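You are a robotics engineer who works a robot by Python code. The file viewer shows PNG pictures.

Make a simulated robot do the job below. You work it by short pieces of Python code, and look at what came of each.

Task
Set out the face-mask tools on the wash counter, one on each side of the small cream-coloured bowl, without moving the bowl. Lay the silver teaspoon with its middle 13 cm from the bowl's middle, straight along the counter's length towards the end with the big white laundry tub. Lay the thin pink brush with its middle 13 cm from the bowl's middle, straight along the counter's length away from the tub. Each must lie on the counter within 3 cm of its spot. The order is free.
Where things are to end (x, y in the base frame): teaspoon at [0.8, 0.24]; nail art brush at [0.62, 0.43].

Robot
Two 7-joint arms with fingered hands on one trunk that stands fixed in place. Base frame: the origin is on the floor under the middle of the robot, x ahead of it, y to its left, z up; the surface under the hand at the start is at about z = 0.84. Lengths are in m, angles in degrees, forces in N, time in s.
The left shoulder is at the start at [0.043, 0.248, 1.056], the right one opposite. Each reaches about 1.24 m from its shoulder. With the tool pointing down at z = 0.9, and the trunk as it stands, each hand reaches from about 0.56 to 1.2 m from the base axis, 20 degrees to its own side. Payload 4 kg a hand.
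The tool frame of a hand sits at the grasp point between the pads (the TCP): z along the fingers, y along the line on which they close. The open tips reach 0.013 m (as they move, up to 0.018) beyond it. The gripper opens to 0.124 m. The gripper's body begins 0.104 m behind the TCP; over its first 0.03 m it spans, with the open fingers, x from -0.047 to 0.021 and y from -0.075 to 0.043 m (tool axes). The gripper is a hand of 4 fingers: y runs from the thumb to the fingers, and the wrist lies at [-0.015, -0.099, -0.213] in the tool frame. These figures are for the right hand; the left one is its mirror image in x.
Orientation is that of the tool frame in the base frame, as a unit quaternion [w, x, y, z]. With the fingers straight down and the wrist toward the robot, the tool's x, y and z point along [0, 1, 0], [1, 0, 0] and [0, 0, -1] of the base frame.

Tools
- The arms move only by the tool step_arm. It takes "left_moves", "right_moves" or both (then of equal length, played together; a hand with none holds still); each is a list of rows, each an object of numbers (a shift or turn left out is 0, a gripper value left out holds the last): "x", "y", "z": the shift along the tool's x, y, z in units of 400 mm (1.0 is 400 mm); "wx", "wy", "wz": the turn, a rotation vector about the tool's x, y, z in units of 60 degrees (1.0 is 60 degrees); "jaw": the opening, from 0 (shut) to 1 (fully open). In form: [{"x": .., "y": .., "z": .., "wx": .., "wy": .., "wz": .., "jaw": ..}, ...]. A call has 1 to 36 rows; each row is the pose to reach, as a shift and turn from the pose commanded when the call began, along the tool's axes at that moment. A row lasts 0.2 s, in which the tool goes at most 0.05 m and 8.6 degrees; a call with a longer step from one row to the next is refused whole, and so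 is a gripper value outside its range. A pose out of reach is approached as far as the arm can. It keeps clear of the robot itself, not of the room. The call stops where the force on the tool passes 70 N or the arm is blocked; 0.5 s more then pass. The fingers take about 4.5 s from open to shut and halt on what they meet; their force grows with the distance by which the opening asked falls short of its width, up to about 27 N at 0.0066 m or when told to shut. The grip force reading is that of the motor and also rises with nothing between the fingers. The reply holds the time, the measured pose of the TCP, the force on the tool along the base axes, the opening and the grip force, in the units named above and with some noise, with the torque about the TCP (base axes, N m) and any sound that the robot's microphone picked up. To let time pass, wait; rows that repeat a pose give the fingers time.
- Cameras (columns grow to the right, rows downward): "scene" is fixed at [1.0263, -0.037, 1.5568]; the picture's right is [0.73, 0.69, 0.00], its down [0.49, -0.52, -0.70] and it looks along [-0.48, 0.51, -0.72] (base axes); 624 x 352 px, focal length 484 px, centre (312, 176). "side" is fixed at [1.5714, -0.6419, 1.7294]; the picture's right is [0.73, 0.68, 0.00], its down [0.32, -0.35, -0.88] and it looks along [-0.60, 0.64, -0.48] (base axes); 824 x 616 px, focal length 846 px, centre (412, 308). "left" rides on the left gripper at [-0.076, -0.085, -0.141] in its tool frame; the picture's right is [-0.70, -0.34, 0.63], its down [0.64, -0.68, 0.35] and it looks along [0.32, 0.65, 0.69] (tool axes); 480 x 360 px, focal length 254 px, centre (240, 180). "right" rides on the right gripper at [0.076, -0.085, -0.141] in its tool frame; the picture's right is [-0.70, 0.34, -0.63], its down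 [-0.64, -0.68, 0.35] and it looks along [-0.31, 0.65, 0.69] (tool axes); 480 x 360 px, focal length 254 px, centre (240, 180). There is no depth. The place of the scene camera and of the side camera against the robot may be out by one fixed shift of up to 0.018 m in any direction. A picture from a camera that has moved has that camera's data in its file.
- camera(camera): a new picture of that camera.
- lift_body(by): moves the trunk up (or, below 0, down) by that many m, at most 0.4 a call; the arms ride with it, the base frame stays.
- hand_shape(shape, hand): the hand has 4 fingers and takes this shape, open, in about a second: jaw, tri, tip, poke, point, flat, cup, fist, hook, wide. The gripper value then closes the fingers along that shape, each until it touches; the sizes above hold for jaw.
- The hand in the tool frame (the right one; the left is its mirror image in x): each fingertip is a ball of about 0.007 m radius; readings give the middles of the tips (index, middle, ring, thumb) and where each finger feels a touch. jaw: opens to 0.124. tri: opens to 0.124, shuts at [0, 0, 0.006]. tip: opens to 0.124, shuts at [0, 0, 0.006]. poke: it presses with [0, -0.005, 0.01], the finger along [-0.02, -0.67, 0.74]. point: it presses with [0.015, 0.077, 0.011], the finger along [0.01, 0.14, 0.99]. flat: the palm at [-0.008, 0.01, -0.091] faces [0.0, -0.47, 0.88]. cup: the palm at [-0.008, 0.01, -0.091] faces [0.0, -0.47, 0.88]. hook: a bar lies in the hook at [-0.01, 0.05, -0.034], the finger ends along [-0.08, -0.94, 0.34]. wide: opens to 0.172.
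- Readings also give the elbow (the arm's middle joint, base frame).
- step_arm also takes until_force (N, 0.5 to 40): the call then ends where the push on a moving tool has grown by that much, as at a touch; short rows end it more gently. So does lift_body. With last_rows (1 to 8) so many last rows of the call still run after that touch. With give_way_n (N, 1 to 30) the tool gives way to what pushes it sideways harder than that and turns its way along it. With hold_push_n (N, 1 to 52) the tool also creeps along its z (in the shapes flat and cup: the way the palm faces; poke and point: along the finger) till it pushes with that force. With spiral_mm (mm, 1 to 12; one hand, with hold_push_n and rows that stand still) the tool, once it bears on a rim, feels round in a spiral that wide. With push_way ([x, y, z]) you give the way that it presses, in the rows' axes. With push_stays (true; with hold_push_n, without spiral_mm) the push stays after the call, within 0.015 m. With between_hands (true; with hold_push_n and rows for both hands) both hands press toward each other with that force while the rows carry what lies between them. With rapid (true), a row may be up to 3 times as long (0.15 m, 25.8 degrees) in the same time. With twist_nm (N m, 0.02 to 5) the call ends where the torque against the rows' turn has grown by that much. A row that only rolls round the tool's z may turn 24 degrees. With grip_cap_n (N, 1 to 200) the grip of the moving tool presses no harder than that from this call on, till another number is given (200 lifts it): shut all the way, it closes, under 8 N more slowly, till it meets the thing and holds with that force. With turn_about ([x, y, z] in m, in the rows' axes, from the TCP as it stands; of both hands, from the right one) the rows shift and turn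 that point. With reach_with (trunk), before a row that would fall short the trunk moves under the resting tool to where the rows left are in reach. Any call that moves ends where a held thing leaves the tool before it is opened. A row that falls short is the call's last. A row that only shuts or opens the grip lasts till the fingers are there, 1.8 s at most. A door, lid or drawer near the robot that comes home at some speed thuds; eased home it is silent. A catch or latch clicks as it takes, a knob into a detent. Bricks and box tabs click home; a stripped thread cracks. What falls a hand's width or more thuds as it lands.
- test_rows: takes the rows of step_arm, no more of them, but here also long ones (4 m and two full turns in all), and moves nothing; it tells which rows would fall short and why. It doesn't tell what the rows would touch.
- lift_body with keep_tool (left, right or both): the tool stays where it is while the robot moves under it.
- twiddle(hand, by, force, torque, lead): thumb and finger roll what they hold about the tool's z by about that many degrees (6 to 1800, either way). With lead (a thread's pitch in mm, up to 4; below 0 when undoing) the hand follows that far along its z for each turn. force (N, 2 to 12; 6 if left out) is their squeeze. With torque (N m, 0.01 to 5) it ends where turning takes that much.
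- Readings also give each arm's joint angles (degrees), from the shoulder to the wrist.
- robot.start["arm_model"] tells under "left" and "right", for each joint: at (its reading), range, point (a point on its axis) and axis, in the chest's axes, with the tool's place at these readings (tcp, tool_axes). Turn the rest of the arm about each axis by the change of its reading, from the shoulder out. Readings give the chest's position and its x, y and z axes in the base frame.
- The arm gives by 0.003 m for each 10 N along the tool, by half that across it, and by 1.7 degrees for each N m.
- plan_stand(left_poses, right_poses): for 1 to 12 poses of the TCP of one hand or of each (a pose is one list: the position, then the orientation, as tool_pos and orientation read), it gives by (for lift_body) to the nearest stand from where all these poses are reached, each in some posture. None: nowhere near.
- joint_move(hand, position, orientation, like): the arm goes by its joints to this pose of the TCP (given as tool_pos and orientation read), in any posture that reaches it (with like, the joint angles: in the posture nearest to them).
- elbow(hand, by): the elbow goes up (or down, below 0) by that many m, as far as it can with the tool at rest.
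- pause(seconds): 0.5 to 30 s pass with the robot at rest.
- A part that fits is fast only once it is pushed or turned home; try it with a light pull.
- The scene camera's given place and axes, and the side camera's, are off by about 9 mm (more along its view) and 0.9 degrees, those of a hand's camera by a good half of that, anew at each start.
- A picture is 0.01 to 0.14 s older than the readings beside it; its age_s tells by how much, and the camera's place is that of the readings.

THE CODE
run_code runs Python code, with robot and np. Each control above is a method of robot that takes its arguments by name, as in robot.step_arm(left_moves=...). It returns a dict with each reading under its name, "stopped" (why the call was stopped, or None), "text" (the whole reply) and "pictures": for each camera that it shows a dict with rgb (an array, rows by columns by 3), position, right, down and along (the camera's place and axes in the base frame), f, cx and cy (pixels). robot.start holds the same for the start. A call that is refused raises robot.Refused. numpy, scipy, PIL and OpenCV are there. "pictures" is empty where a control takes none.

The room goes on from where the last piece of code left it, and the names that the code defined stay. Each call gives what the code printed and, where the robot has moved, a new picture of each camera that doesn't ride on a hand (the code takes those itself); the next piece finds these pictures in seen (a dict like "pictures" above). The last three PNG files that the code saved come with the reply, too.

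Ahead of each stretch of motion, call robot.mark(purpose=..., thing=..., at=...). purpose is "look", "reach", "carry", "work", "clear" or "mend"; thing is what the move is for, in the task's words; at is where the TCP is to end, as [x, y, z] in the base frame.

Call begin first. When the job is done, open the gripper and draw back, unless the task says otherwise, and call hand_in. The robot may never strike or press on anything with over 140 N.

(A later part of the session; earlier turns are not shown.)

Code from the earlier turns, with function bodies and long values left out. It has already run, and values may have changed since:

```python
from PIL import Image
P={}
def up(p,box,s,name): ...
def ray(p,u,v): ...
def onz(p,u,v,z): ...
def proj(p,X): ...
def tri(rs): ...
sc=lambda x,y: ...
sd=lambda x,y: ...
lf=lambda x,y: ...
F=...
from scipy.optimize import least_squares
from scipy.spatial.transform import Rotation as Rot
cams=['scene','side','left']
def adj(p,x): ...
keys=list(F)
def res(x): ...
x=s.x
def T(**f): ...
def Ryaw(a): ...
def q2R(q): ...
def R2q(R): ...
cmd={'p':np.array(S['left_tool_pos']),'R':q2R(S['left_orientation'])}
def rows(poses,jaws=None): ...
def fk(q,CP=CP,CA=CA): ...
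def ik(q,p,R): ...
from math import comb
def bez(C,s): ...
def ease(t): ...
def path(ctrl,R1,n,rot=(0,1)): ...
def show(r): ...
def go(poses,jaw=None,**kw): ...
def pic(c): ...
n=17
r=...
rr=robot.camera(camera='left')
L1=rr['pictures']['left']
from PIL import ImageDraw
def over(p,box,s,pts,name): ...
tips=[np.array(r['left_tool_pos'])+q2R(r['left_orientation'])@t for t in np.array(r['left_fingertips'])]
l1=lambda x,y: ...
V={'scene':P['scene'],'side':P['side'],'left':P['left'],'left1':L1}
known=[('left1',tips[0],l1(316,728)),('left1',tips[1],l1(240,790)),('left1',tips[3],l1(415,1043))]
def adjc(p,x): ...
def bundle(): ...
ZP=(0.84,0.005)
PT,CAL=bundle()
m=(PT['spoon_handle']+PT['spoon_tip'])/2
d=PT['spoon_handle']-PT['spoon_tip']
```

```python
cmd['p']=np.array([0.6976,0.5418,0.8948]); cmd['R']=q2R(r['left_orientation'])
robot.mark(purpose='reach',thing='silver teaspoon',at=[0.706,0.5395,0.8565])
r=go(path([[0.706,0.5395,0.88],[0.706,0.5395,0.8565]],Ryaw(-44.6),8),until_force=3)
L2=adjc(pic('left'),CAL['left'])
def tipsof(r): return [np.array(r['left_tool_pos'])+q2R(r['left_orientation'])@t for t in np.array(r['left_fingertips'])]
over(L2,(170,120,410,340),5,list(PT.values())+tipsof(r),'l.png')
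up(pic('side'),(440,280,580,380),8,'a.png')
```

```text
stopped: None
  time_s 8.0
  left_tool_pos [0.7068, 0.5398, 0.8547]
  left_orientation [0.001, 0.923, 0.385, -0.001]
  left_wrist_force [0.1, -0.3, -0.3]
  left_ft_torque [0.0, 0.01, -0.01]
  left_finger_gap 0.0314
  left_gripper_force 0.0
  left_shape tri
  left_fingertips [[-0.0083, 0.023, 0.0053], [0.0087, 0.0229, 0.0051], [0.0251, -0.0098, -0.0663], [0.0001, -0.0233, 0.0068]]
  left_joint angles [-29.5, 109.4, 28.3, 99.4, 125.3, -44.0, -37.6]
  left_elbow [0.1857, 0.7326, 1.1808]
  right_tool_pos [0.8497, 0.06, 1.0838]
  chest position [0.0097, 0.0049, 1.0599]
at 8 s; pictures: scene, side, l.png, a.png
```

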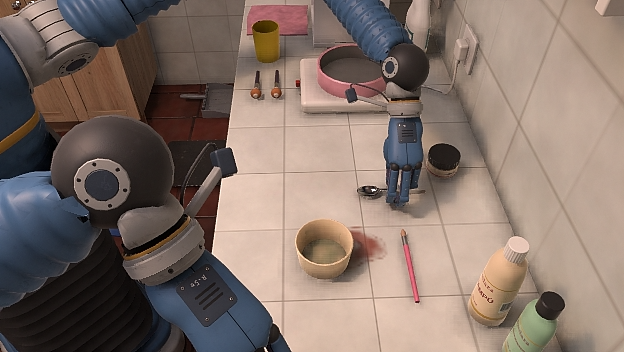

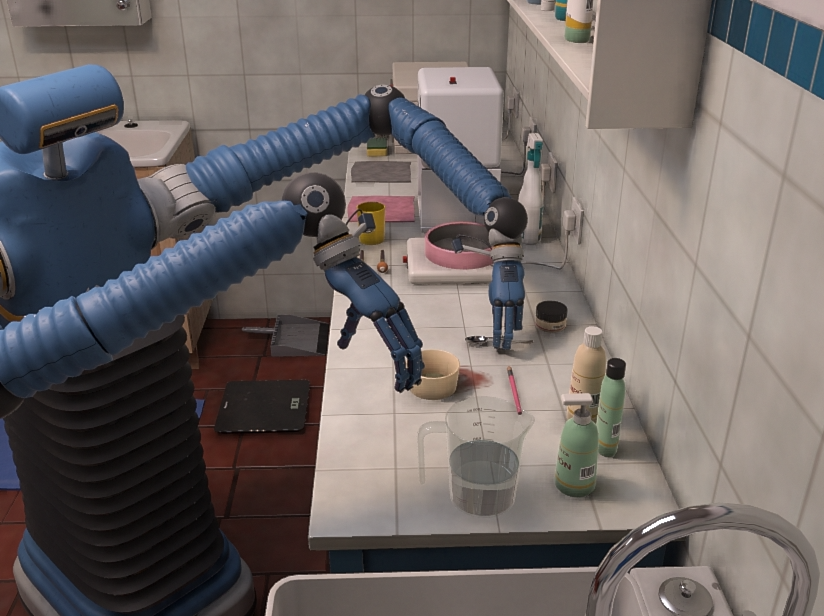

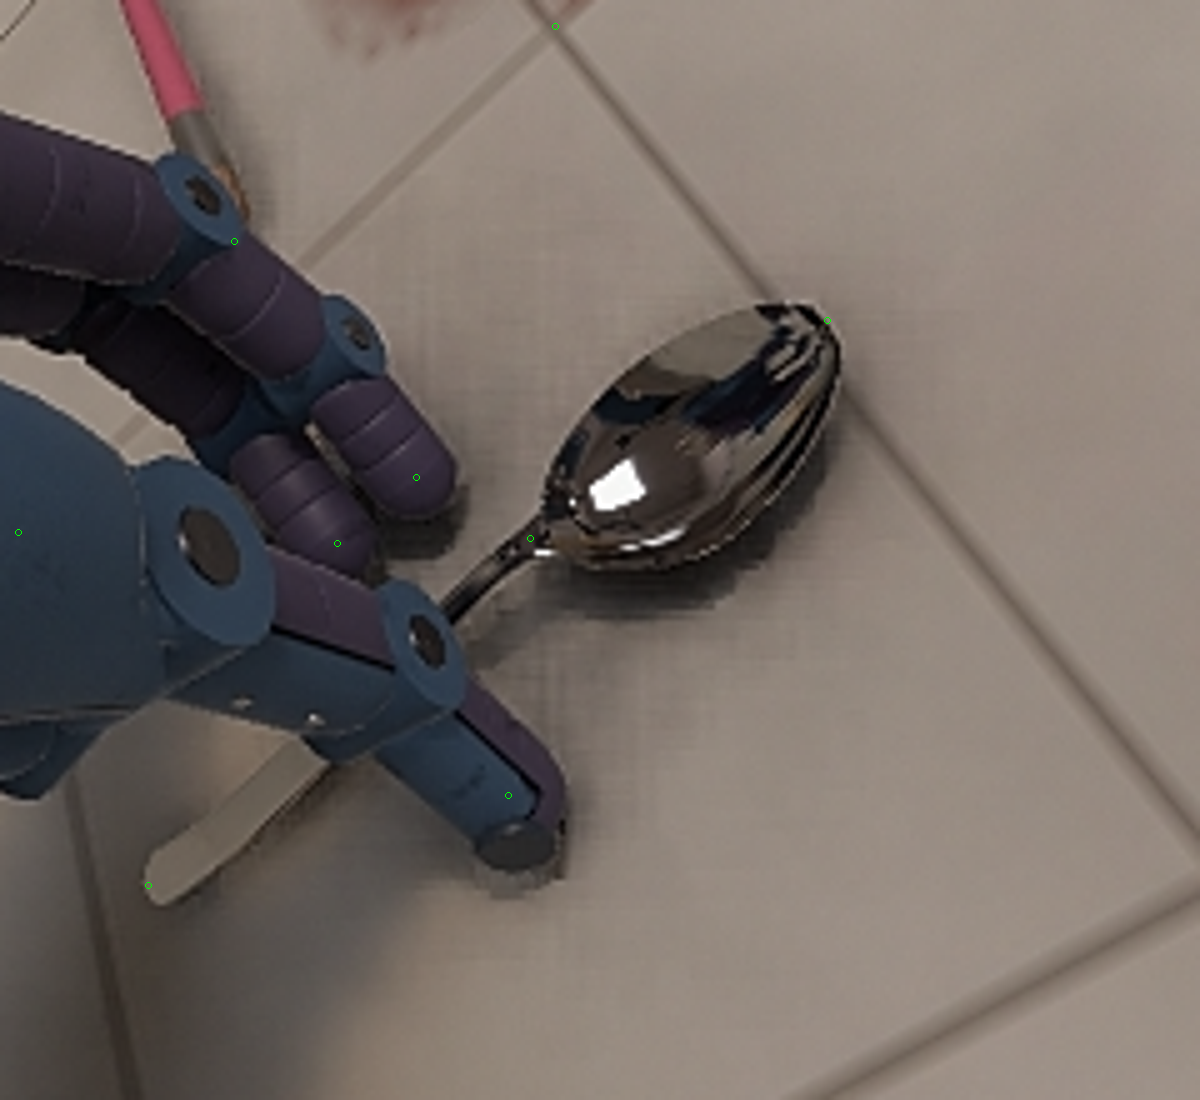

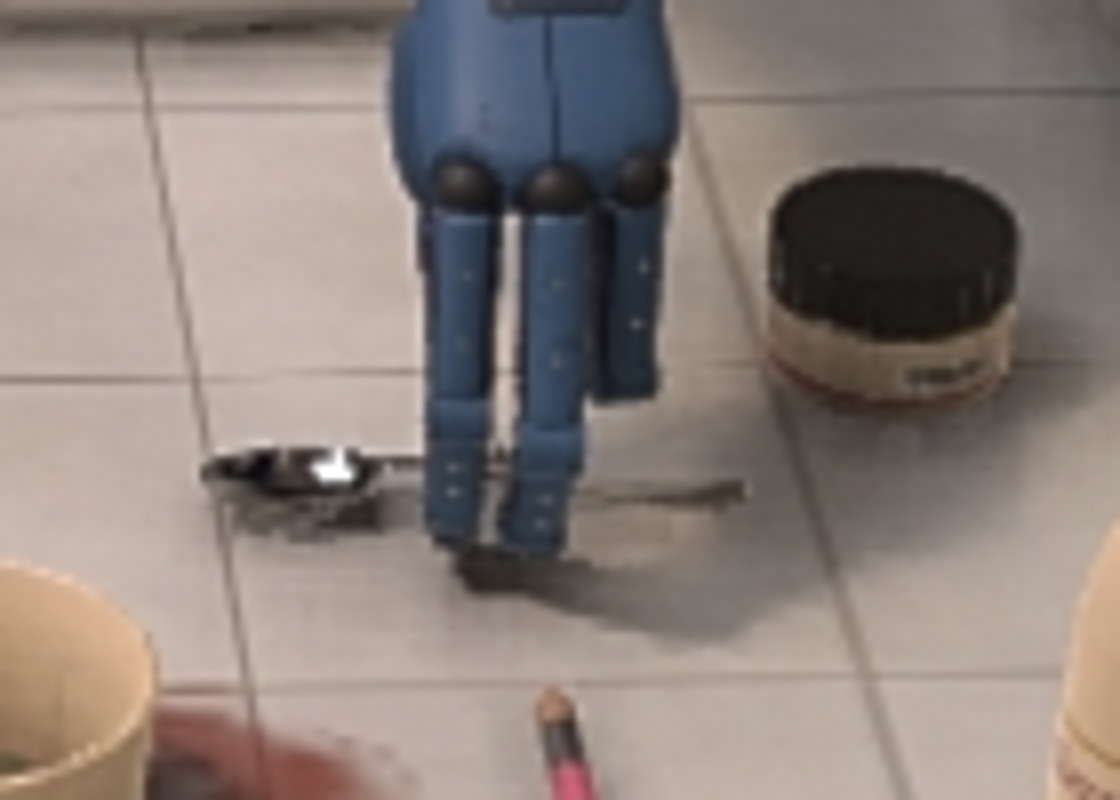

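```python
r=go([(cmd['p'],cmd['R'])],0.0,grip_cap_n=10)
L3=adjc(pic('left'),CAL['left'])
over(L3,(170,120,410,340),5,list(PT.values())+tipsof(r),'l.png')
up(pic('side'),(440,280,580,380),8,'a.png')
```

```text
stopped: None
  time_s 9.9
  left_tool_pos [0.7071, 0.5398, 0.855]
  left_orientation [0.0, 0.923, 0.385, -0.001]
  left_wrist_force [0.1, 0.2, 1.1]
  left_mean force [0.05, 0.2, 0.33]
  left_ft_torque [-0.02, 0.0, 0.03]
  left_finger_gap 0.0022
  left_gripper_force 9.4
  left_shape tri
  left_fingertips [[-0.0091, 0.0076, 0.0051], [0.009, 0.0083, 0.0045], [0.0237, -0.0091, -0.0736], [-0.0007, -0.0095, 0.008]]
  left_touch [[-0.0085, 0.0031, 0.0041], [0.0092, 0.0033, 0.0053], None, [-0.0005, -0.0023, 0.0034]]
  left_joint angles [-29.5, 109.5, 28.3, 99.4, 125.4, -44.0, -37.6]
  left_elbow [0.1873, 0.7296, 1.1832]
  right_tool_pos [0.8498, 0.0599, 1.0838]
  chest position [0.0097, 0.0048, 1.06]
at 10 s; pictures: scene, side, l.png, a.png
```

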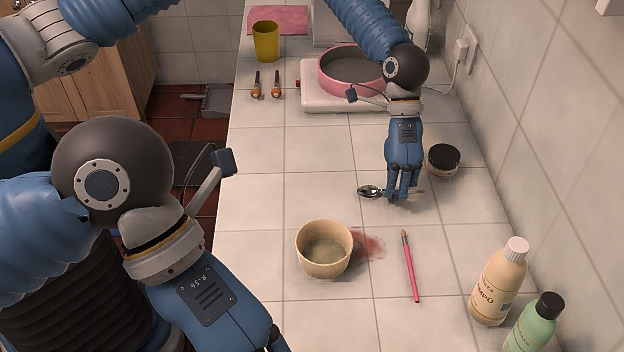

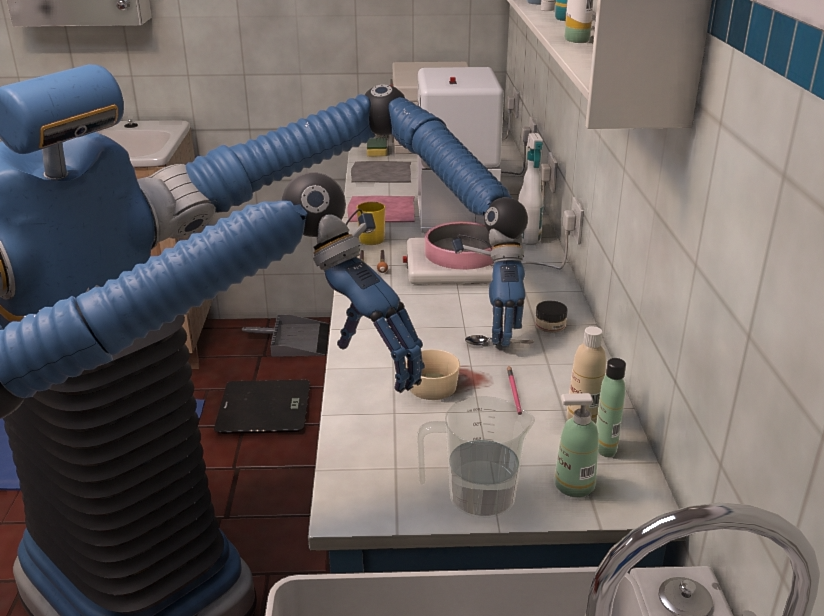

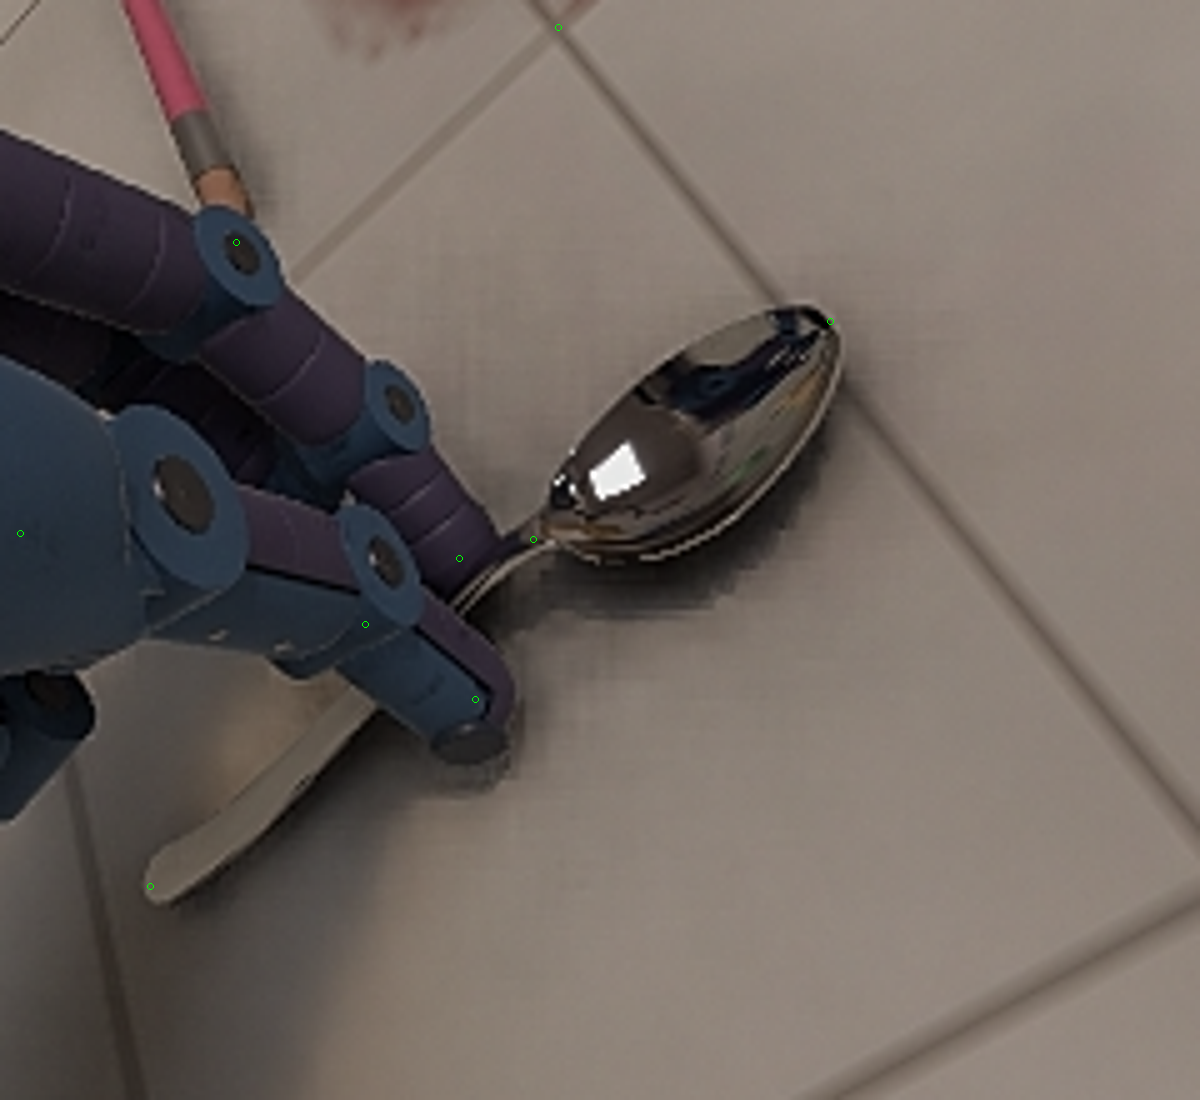

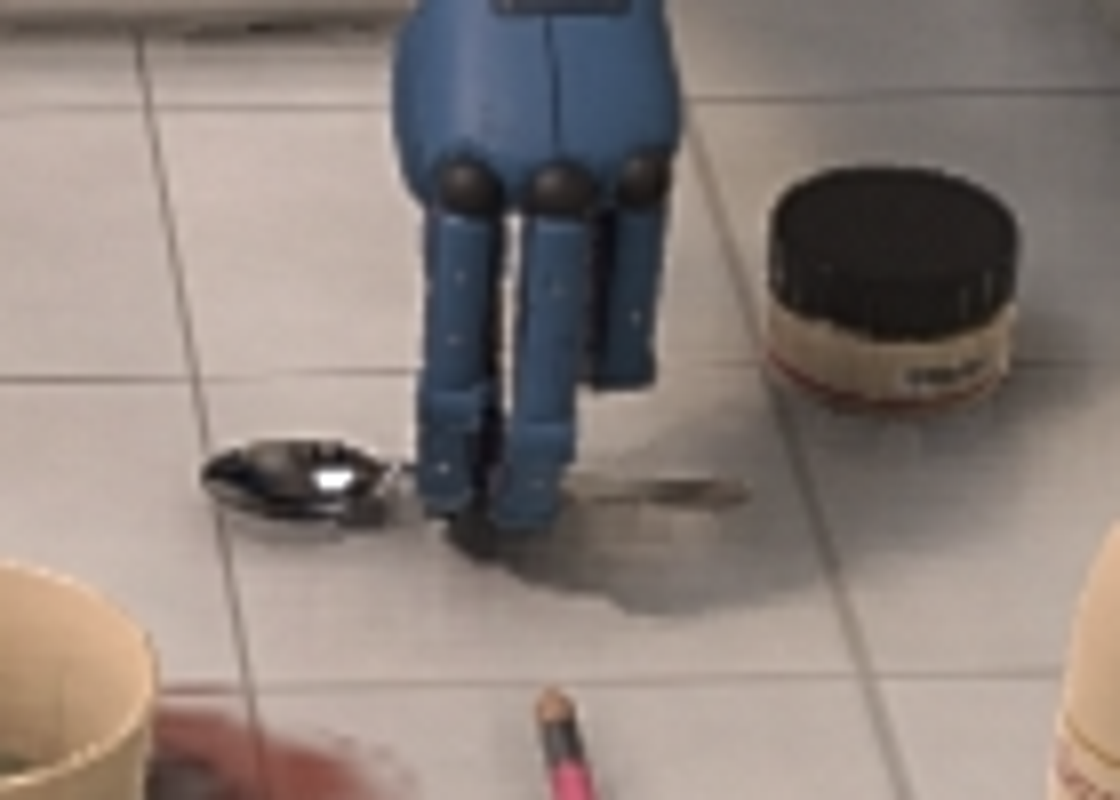

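```python
robot.mark(purpose='carry',thing='silver teaspoon',at=[0.801,0.241,0.856])
r=go(path([[0.706,0.5395,0.875],[0.712,0.530,0.888]],cmd['R'],4))
L4=adjc(pic('left'),CAL['left']); over(L4,(170,120,410,340),4,tipsof(r),'l0.png')
ok=not r['stopped'] and r['left_gripper_force']>5 and sum(t is not None for t in r.get('left_touch',[]))>=3 and r['left_finger_gap']>0.001
print(ok)
if ok:
    ps=path([[0.745,0.48,0.955],[0.81,0.33,0.96],[0.801,0.241,0.96],[0.801,0.241,0.873]],Ryaw(-45),15)
    print(np.array([p for p,_ in ps]))
    r=go(ps)
    L5=adjc(pic('left'),CAL['left']); over(L5,(0,0,480,360),2,tipsof(r),'l.png')
```

```text
stopped: stopped in row 4 (left hand): the held thing left the tool; the commanded pose is now the measured one
  time_s 11.1
  left_tool_pos [0.7105, 0.5306, 0.8851]
  left_orientation [0.0, 0.923, 0.385, -0.002]
  left_wrist_force [0.3, 0.1, 0.7]
  left_ft_torque [0.01, 0.0, 0.07]
  left_finger_gap 0.0002
  left_gripper_force 9.7
  left_shape tri
  left_fingertips [[-0.0075, 0.0051, 0.0037], [0.0092, 0.004, 0.0044], [0.0241, -0.0061, -0.079], [0.0001, -0.0049, 0.0058]]
  left_joint angles [-27.8, 110.6, 29.1, 99.3, 125.9, -45.8, -35.9]
  left_elbow [0.1898, 0.7274, 1.198]
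  right_tool_pos [0.85, 0.0599, 1.0836]
  chest position [0.0099, 0.0046, 1.0599]
False
at 11 s; pictures: scene, side, l0.png
```

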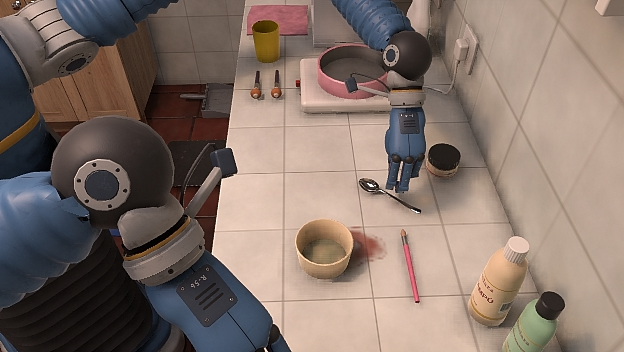

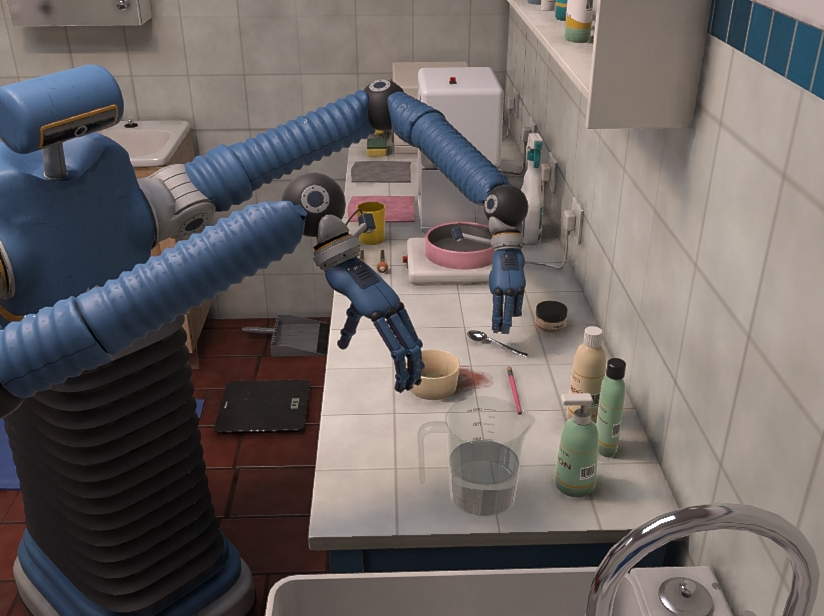

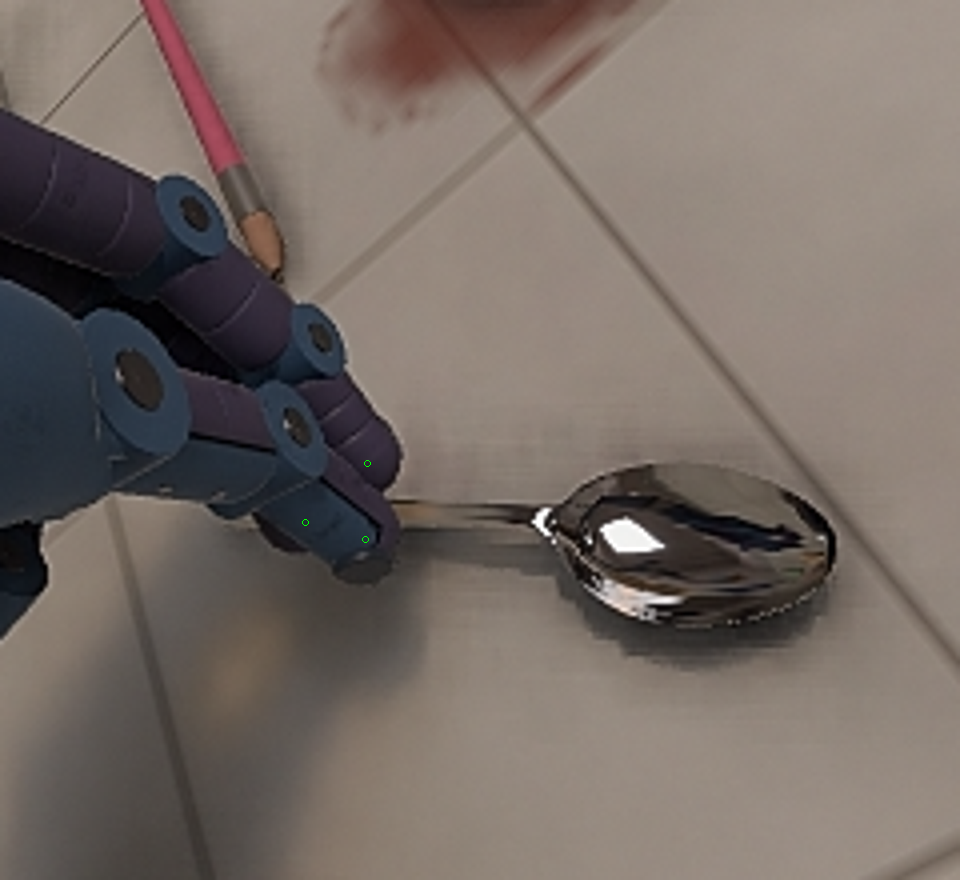

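```python
Sc=adjc(pic('scene'),CAL['scene']); Sd=adjc(pic('side'),CAL['side'])
up(Sc,(345,160,445,230),12,'a.png'); up(Sd,(455,315,545,370),12,'b.png')
up(L2,(180,160,360,320),7,'c.png')
p3=np.array([0.7071,0.5398,0.855]);R3=q2R([0.0,0.923,0.385,-0.001])
def intool(p,pos,R,u,v,xx):
    o,d=ray(p,u,v); o=R.T@(o-pos); d=R.T@d; return o+d*(xx-o[0])/d[0]
c3=lambda x,y:(170+x/5,120+y/5)
for nme,uv,xx in [('idx tip',(459,558),-.009),('idx dip',(398,403),-.017),('idx pip',(240,255),-.019),('th tip',(475,699),0),('th ip',(385,560),-.008),('th mcp',(183,495),-.010)]:
    print(nme,intool(L3,p3,R3,*c3(*uv),xx))
```

```text
idx tip [-0.009   0.0077  0.0051]
idx dip [-0.017   0.0258 -0.0078]
idx pip [-0.019   0.0394 -0.0368]
th tip [ 0.     -0.0088  0.0092]
th ip [-0.008   0.0033 -0.0133]
th mcp [-0.01    0.0005 -0.0523]
at 11 s; pictures: a.png, b.png, c.png
```

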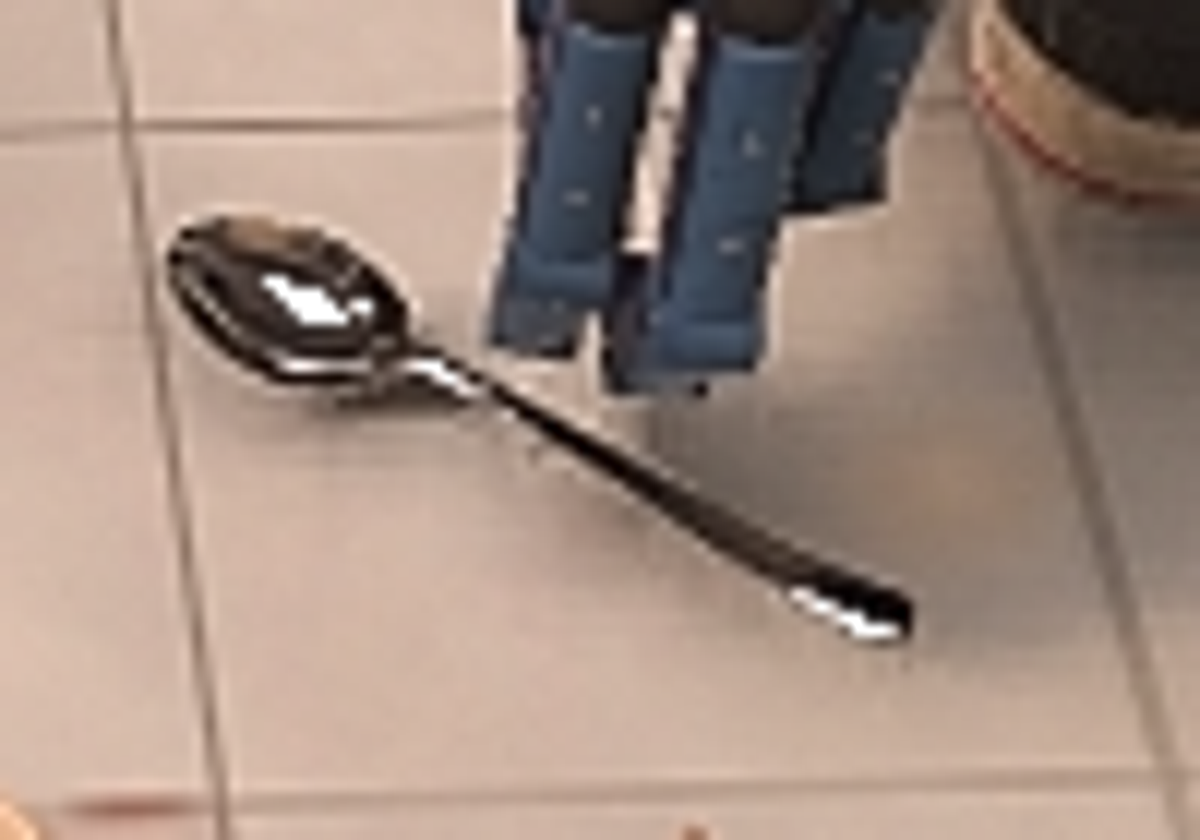

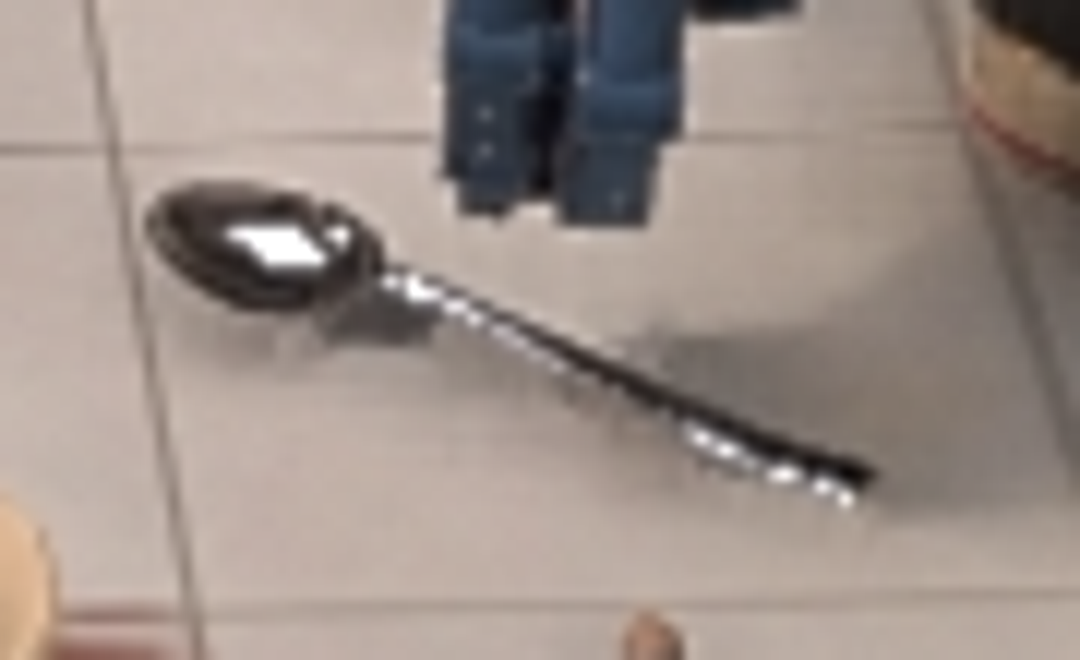

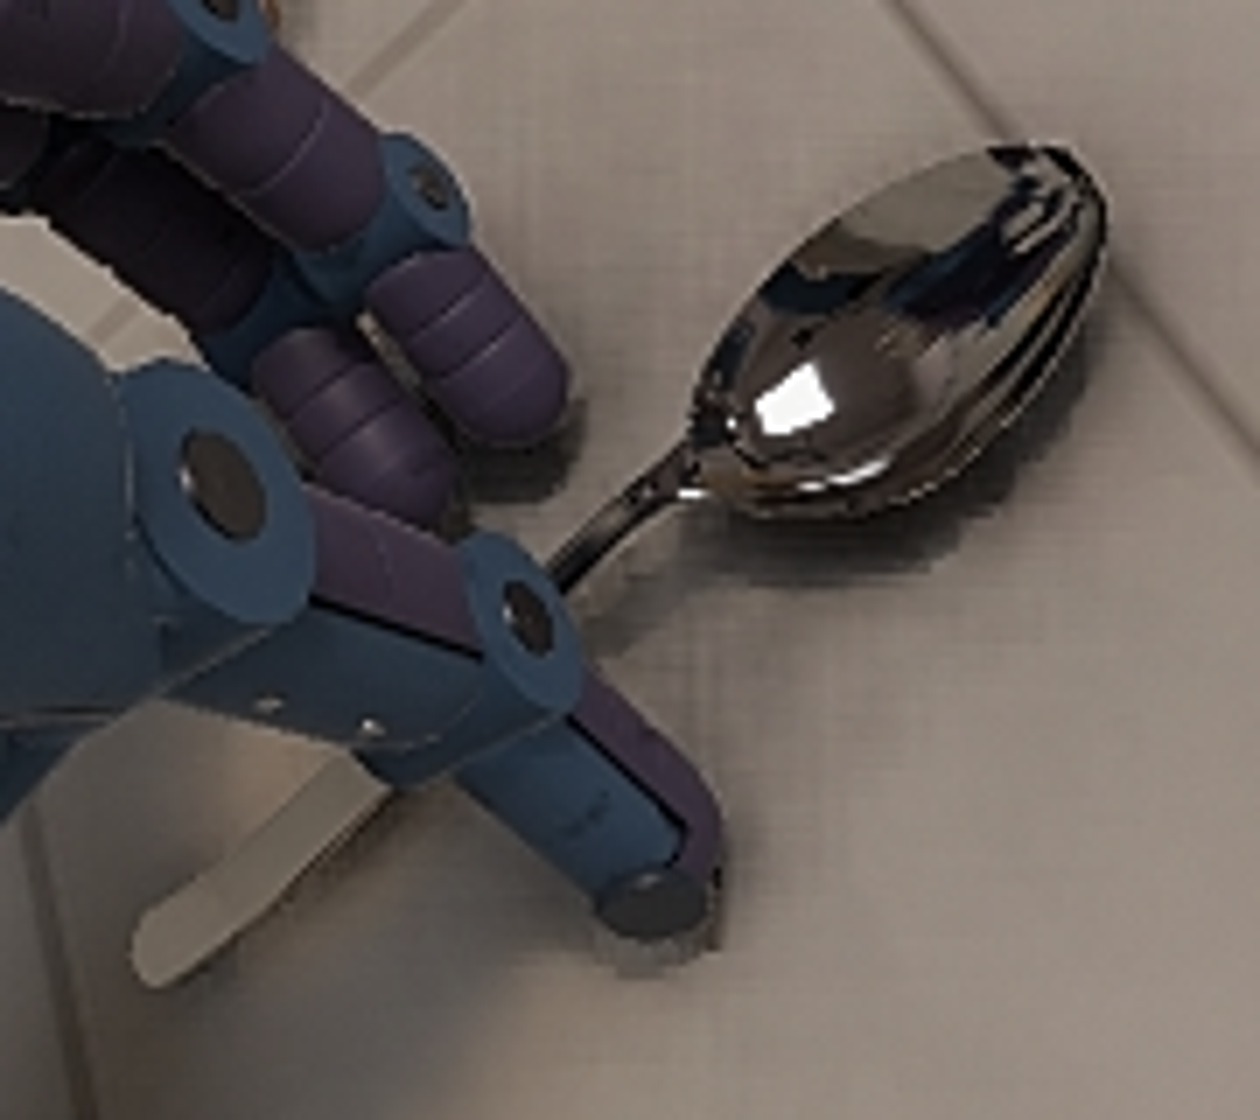

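```python
a=lambda x,y:(345+x/12,160+y/12); b=lambda x,y:(455+x/12,315+y/12); c4=lambda x,y:(170+x/4,120+y/4)
tip,e=tri([ray(Sc,*a(172,240)),ray(Sd,*b(150,208)),ray(L4,*c4(837,550))]);print(tip,e)
neck,e=tri([ray(Sc,*a(418,357)),ray(Sd,*b(392,273)),ray(L4,*c4(538,521))]);print(neck,e)
end=onz(Sc,*a(912,632),0.8435);print(end,onz(Sd,*b(872,490),0.8435))
print(onz(L4,*c4(837,550),.8525),onz(L4,*c4(538,521),.8545),onz(L4,*c4(400,511),.851))
mid=(tip+end)/2; d=end-tip; ang=np.degrees(np.arctan2(d[1],d[0])); print(mid,ang,np.linalg.norm(d))
def Rg(yaw,tilt):
    # tilt>0: tool y dips, so the fingers are lower than the thumb
    return Ryaw(yaw)@Rot.from_euler('x',tilt,degrees=True).as_matrix()
Rs=Rg(ang-90,10); print(Rs)
t=robot.test_rows(left_moves=rows([([mid[0],mid[1],0.87],Rs),([mid[0],mid[1],0.853],Rs),([.75,.45,.94],Rg(-65,10)),([.8,.24,.94],Rg(-45,10)),([.8,.24,.853],Rg(-45,10))])); print(t['text'])
```

```text
[0.6427 0.5172 0.851 ] [0.0006142537404843258, 0.0008500278897671191, 0.0006544195391940227]
[0.69   0.5233 0.8538] [0.0006164718726824216, 0.0009056376303251343, 0.00033565230017306433]
[0.7789 0.5372 0.8435] [0.7799 0.5381 0.8435]
[0.6419 0.5168 0.8525] [0.6893 0.5232 0.8545] [0.721  0.5276 0.851 ]
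[0.7108 0.5272 0.8472] 8.355334514315846 0.13792303077690346
[[ 0.9894  0.1431 -0.0252]
 [ 0.1453 -0.9744  0.1718]
 [ 0.     -0.1736 -0.9848]]
every row is in reach
left fingertips at the last pose, as now bent (base frame): [[0.8, 0.232, 0.848], [0.811, 0.245, 0.849], [0.825, 0.252, 0.932], [0.799, 0.244, 0.848]]
at 11 s; pictures: scene, side
```

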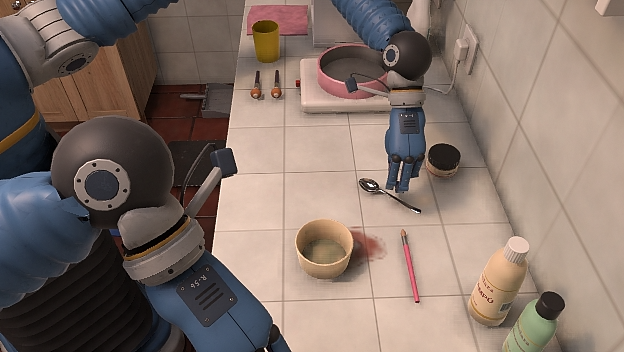

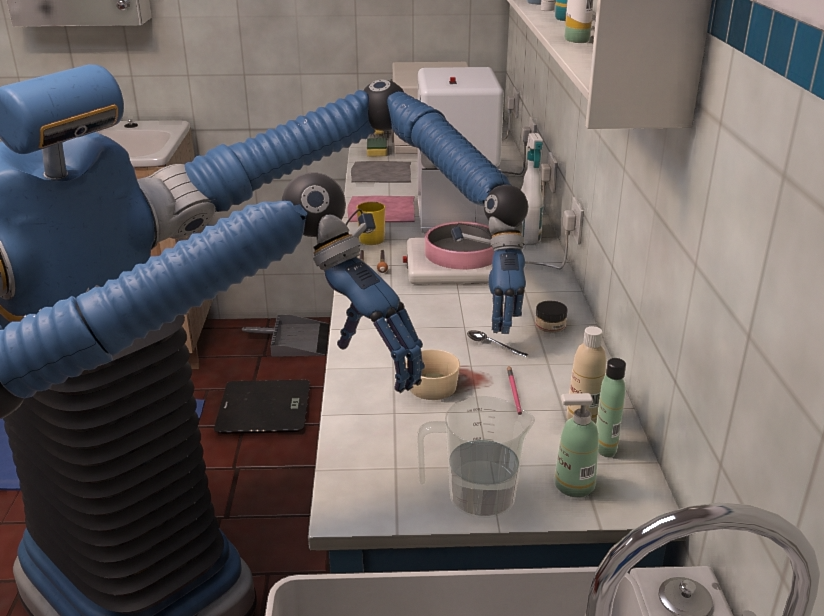

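```python
robot.mark(purpose='mend',thing='silver teaspoon',at=[0.7047,0.5266,0.854])
r=go(path([[0.706,0.527,0.884],[0.7047,0.5266,0.869]],Rs,9,(0,0.9)),0.19)
if not r['stopped']:
    ps=[(np.array([0.7047,0.5266,z]),Rs) for z in [0.865,0.861,0.859,0.8575,0.856,0.8545,0.853,0.8515,0.850]]
    r=go(ps,until_force=2)
L5=adjc(pic('left'),CAL['left']); over(L5,(170,120,410,340),5,[tip,neck,end]+tipsof(r),'l.png')
up(pic('side'),(440,280,580,380),8,'a.png')
print(np.array(tipsof(r)))
```

```text
stopped: None
  time_s 13.1
  left_tool_pos [0.7065, 0.5274, 0.8701]
  left_orientation [-0.088, 0.993, 0.074, -0.006]
  left_wrist_force [-0.1, 0.2, -0.4]
  left_ft_torque [-0.01, -0.02, -0.02]
  left_finger_gap 0.0235
  left_gripper_force 0.1
  left_shape tri
  left_fingertips [[-0.0093, 0.0184, 0.0049], [0.0088, 0.0189, 0.0041], [0.024, -0.0113, -0.0667], [-0.0003, -0.019, 0.0074]]
  left_joint angles [-38.3, 116.8, 37.3, 92.4, 133.7, -65.6, -71.5]
  left_elbow [0.2513, 0.7001, 1.2083]
  right_tool_pos [0.8498, 0.06, 1.0838]
  chest position [0.0102, 0.0047, 1.0599]
stopped: stopped in row 8 (left hand): the force on the tool changed by as much as was asked; the commanded pose now lies on the row's line, as far along as the tool got
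  time_s 15.3
  left_tool_pos [0.7057, 0.5267, 0.8555]
  left_orientation [-0.087, 0.993, 0.075, -0.006]
  left_wrist_force [-1.8, -0.7, 2.2]
  left_ft_torque [-0.03, 0.03, -0.04]
  left_finger_gap 0.0234
  left_gripper_force 0.0
  left_shape tri
  left_fingertips [[-0.0075, 0.0183, 0.0055], [0.0088, 0.0189, 0.0041], [0.024, -0.0113, -0.0667], [-0.0003, -0.019, 0.0074]]
  left_touch [[-0.0033, 0.0184, 0.013], None, None, None]
  left_joint angles [-39.3, 116.7, 37.1, 92.6, 133.4, -64.5, -71.9]
  left_elbow [0.2519, 0.7031, 1.2011]
  right_tool_pos [0.8498, 0.0599, 1.0836]
  chest position [0.01, 0.0044, 1.0599]
[[0.7009 0.5087 0.8469]
 [0.7171 0.5103 0.8482]
 [0.7294 0.5298 0.9232]
 [0.7024 0.5464 0.8515]]
at 15 s; pictures: scene, side, l.png, a.png
```

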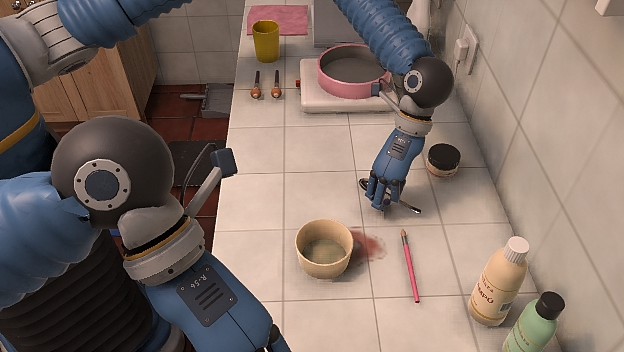

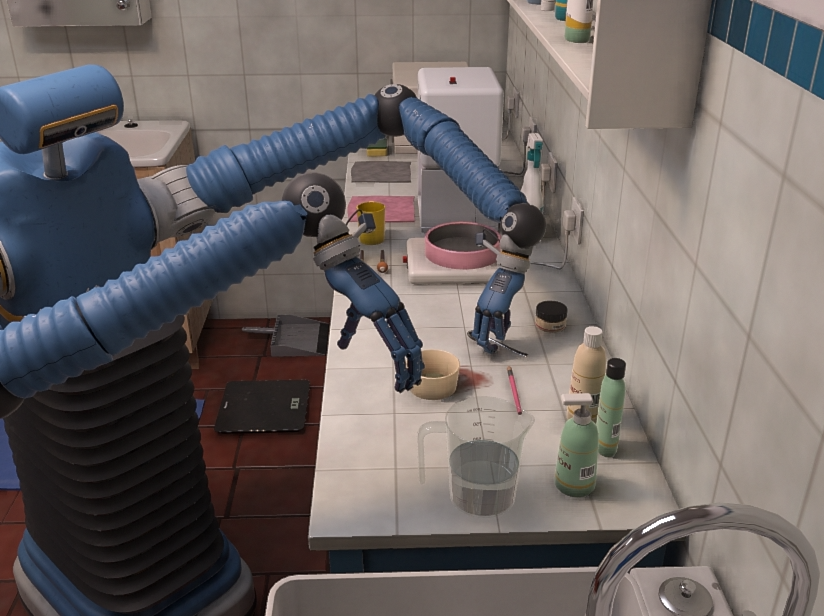

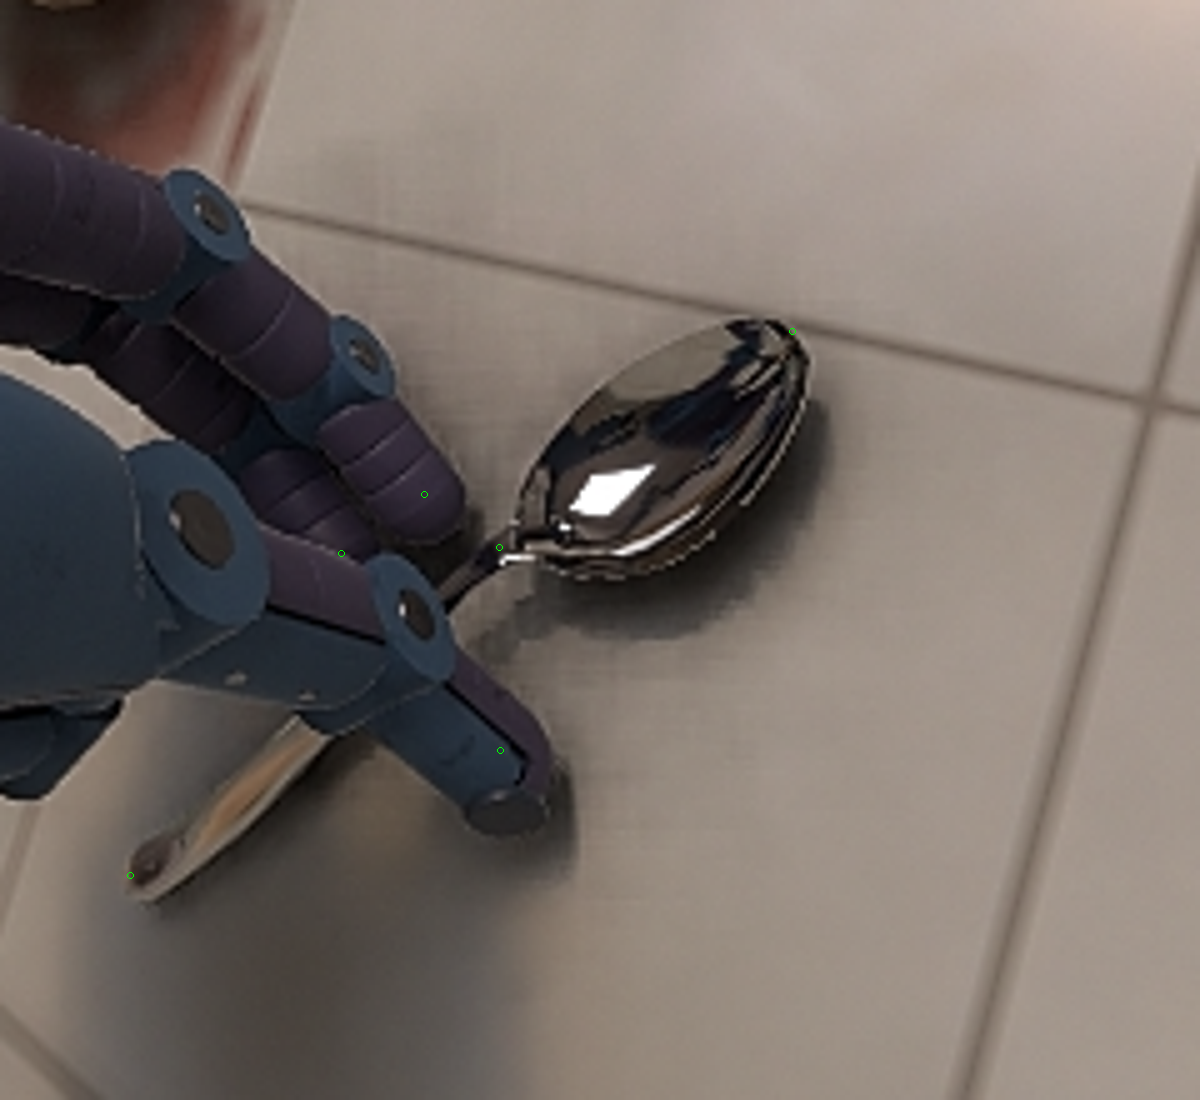

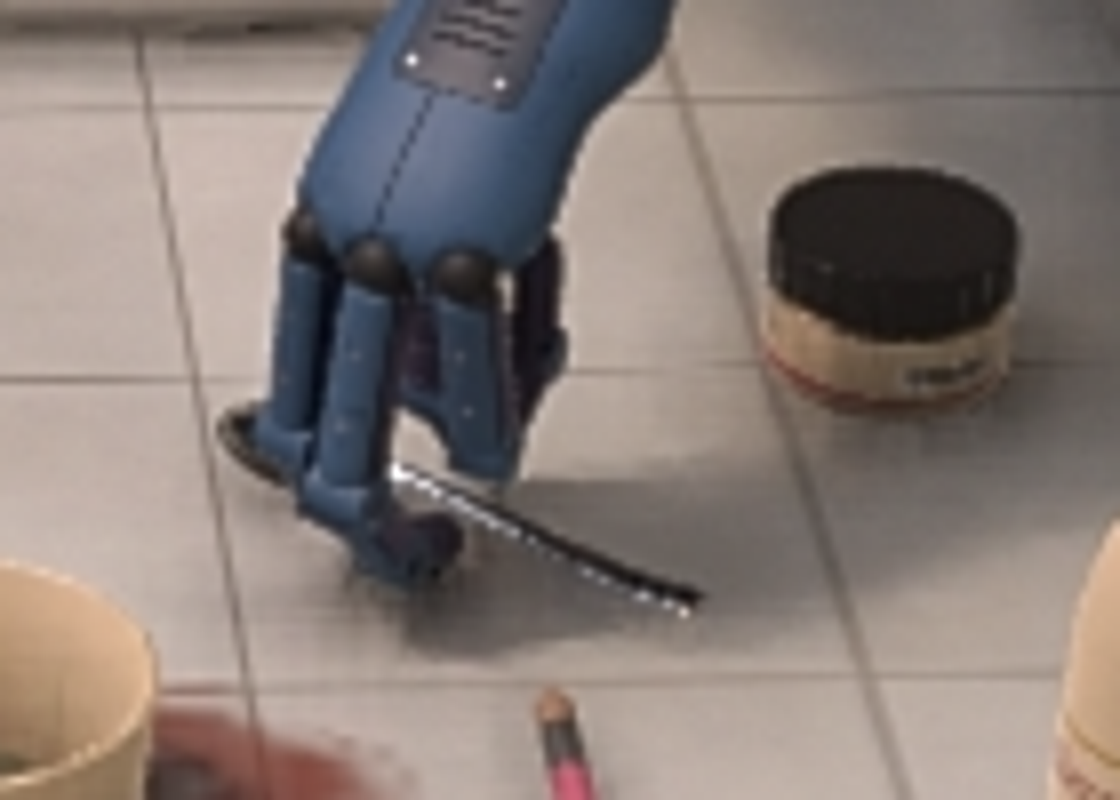

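```python
cmd['R']=Rs
p=cmd['p'].copy()
ps=[(p-[0,0,dz],Rs) for dz in [0,0,0.0003,0.0006,0.0009,0.0012,0.0012]]
r=go(ps,[0.16,0.13,0.10,0.07,0.05,0.03,0.0],grip_cap_n=5)
L6=adjc(pic('left'),CAL['left']); over(L6,(170,120,410,340),5,[tip,neck,end]+tipsof(r),'l.png')
up(pic('side'),(440,280,580,380),8,'a.png')
print(np.array(tipsof(r)))
```

```text
stopped: None
  time_s 17.8
  left_tool_pos [0.7067, 0.5273, 0.8543]
  left_orientation [-0.088, 0.993, 0.075, -0.006]
  left_wrist_force [0.3, -1.0, 2.8]
  left_ft_torque [-0.01, 0.0, -0.03]
  left_finger_gap 0.0038
  left_gripper_force 5.2
  left_shape tri
  left_fingertips [[-0.0082, 0.0096, 0.0037], [0.0083, 0.0105, 0.0049], [0.0237, -0.0092, -0.0753], [-0.0001, -0.008, 0.0057]]
  left_touch [[-0.0061, 0.0055, 0.0045], [0.0091, 0.0058, 0.0062], None, [-0.0014, 0.0, 0.0021]]
  left_joint angles [-39.4, 116.7, 37.1, 92.7, 133.4, -64.3, -71.9]
  left_elbow [0.2506, 0.7036, 1.1997]
  right_tool_pos [0.8498, 0.06, 1.0838]
  chest position [0.01, 0.0044, 1.0599]
[[0.6999 0.5174 0.849 ]
 [0.7163 0.5192 0.8476]
 [0.7307 0.5267 0.9301]
 [0.7053 0.5361 0.8501]]
at 18 s; pictures: scene, side, l.png, a.png
```

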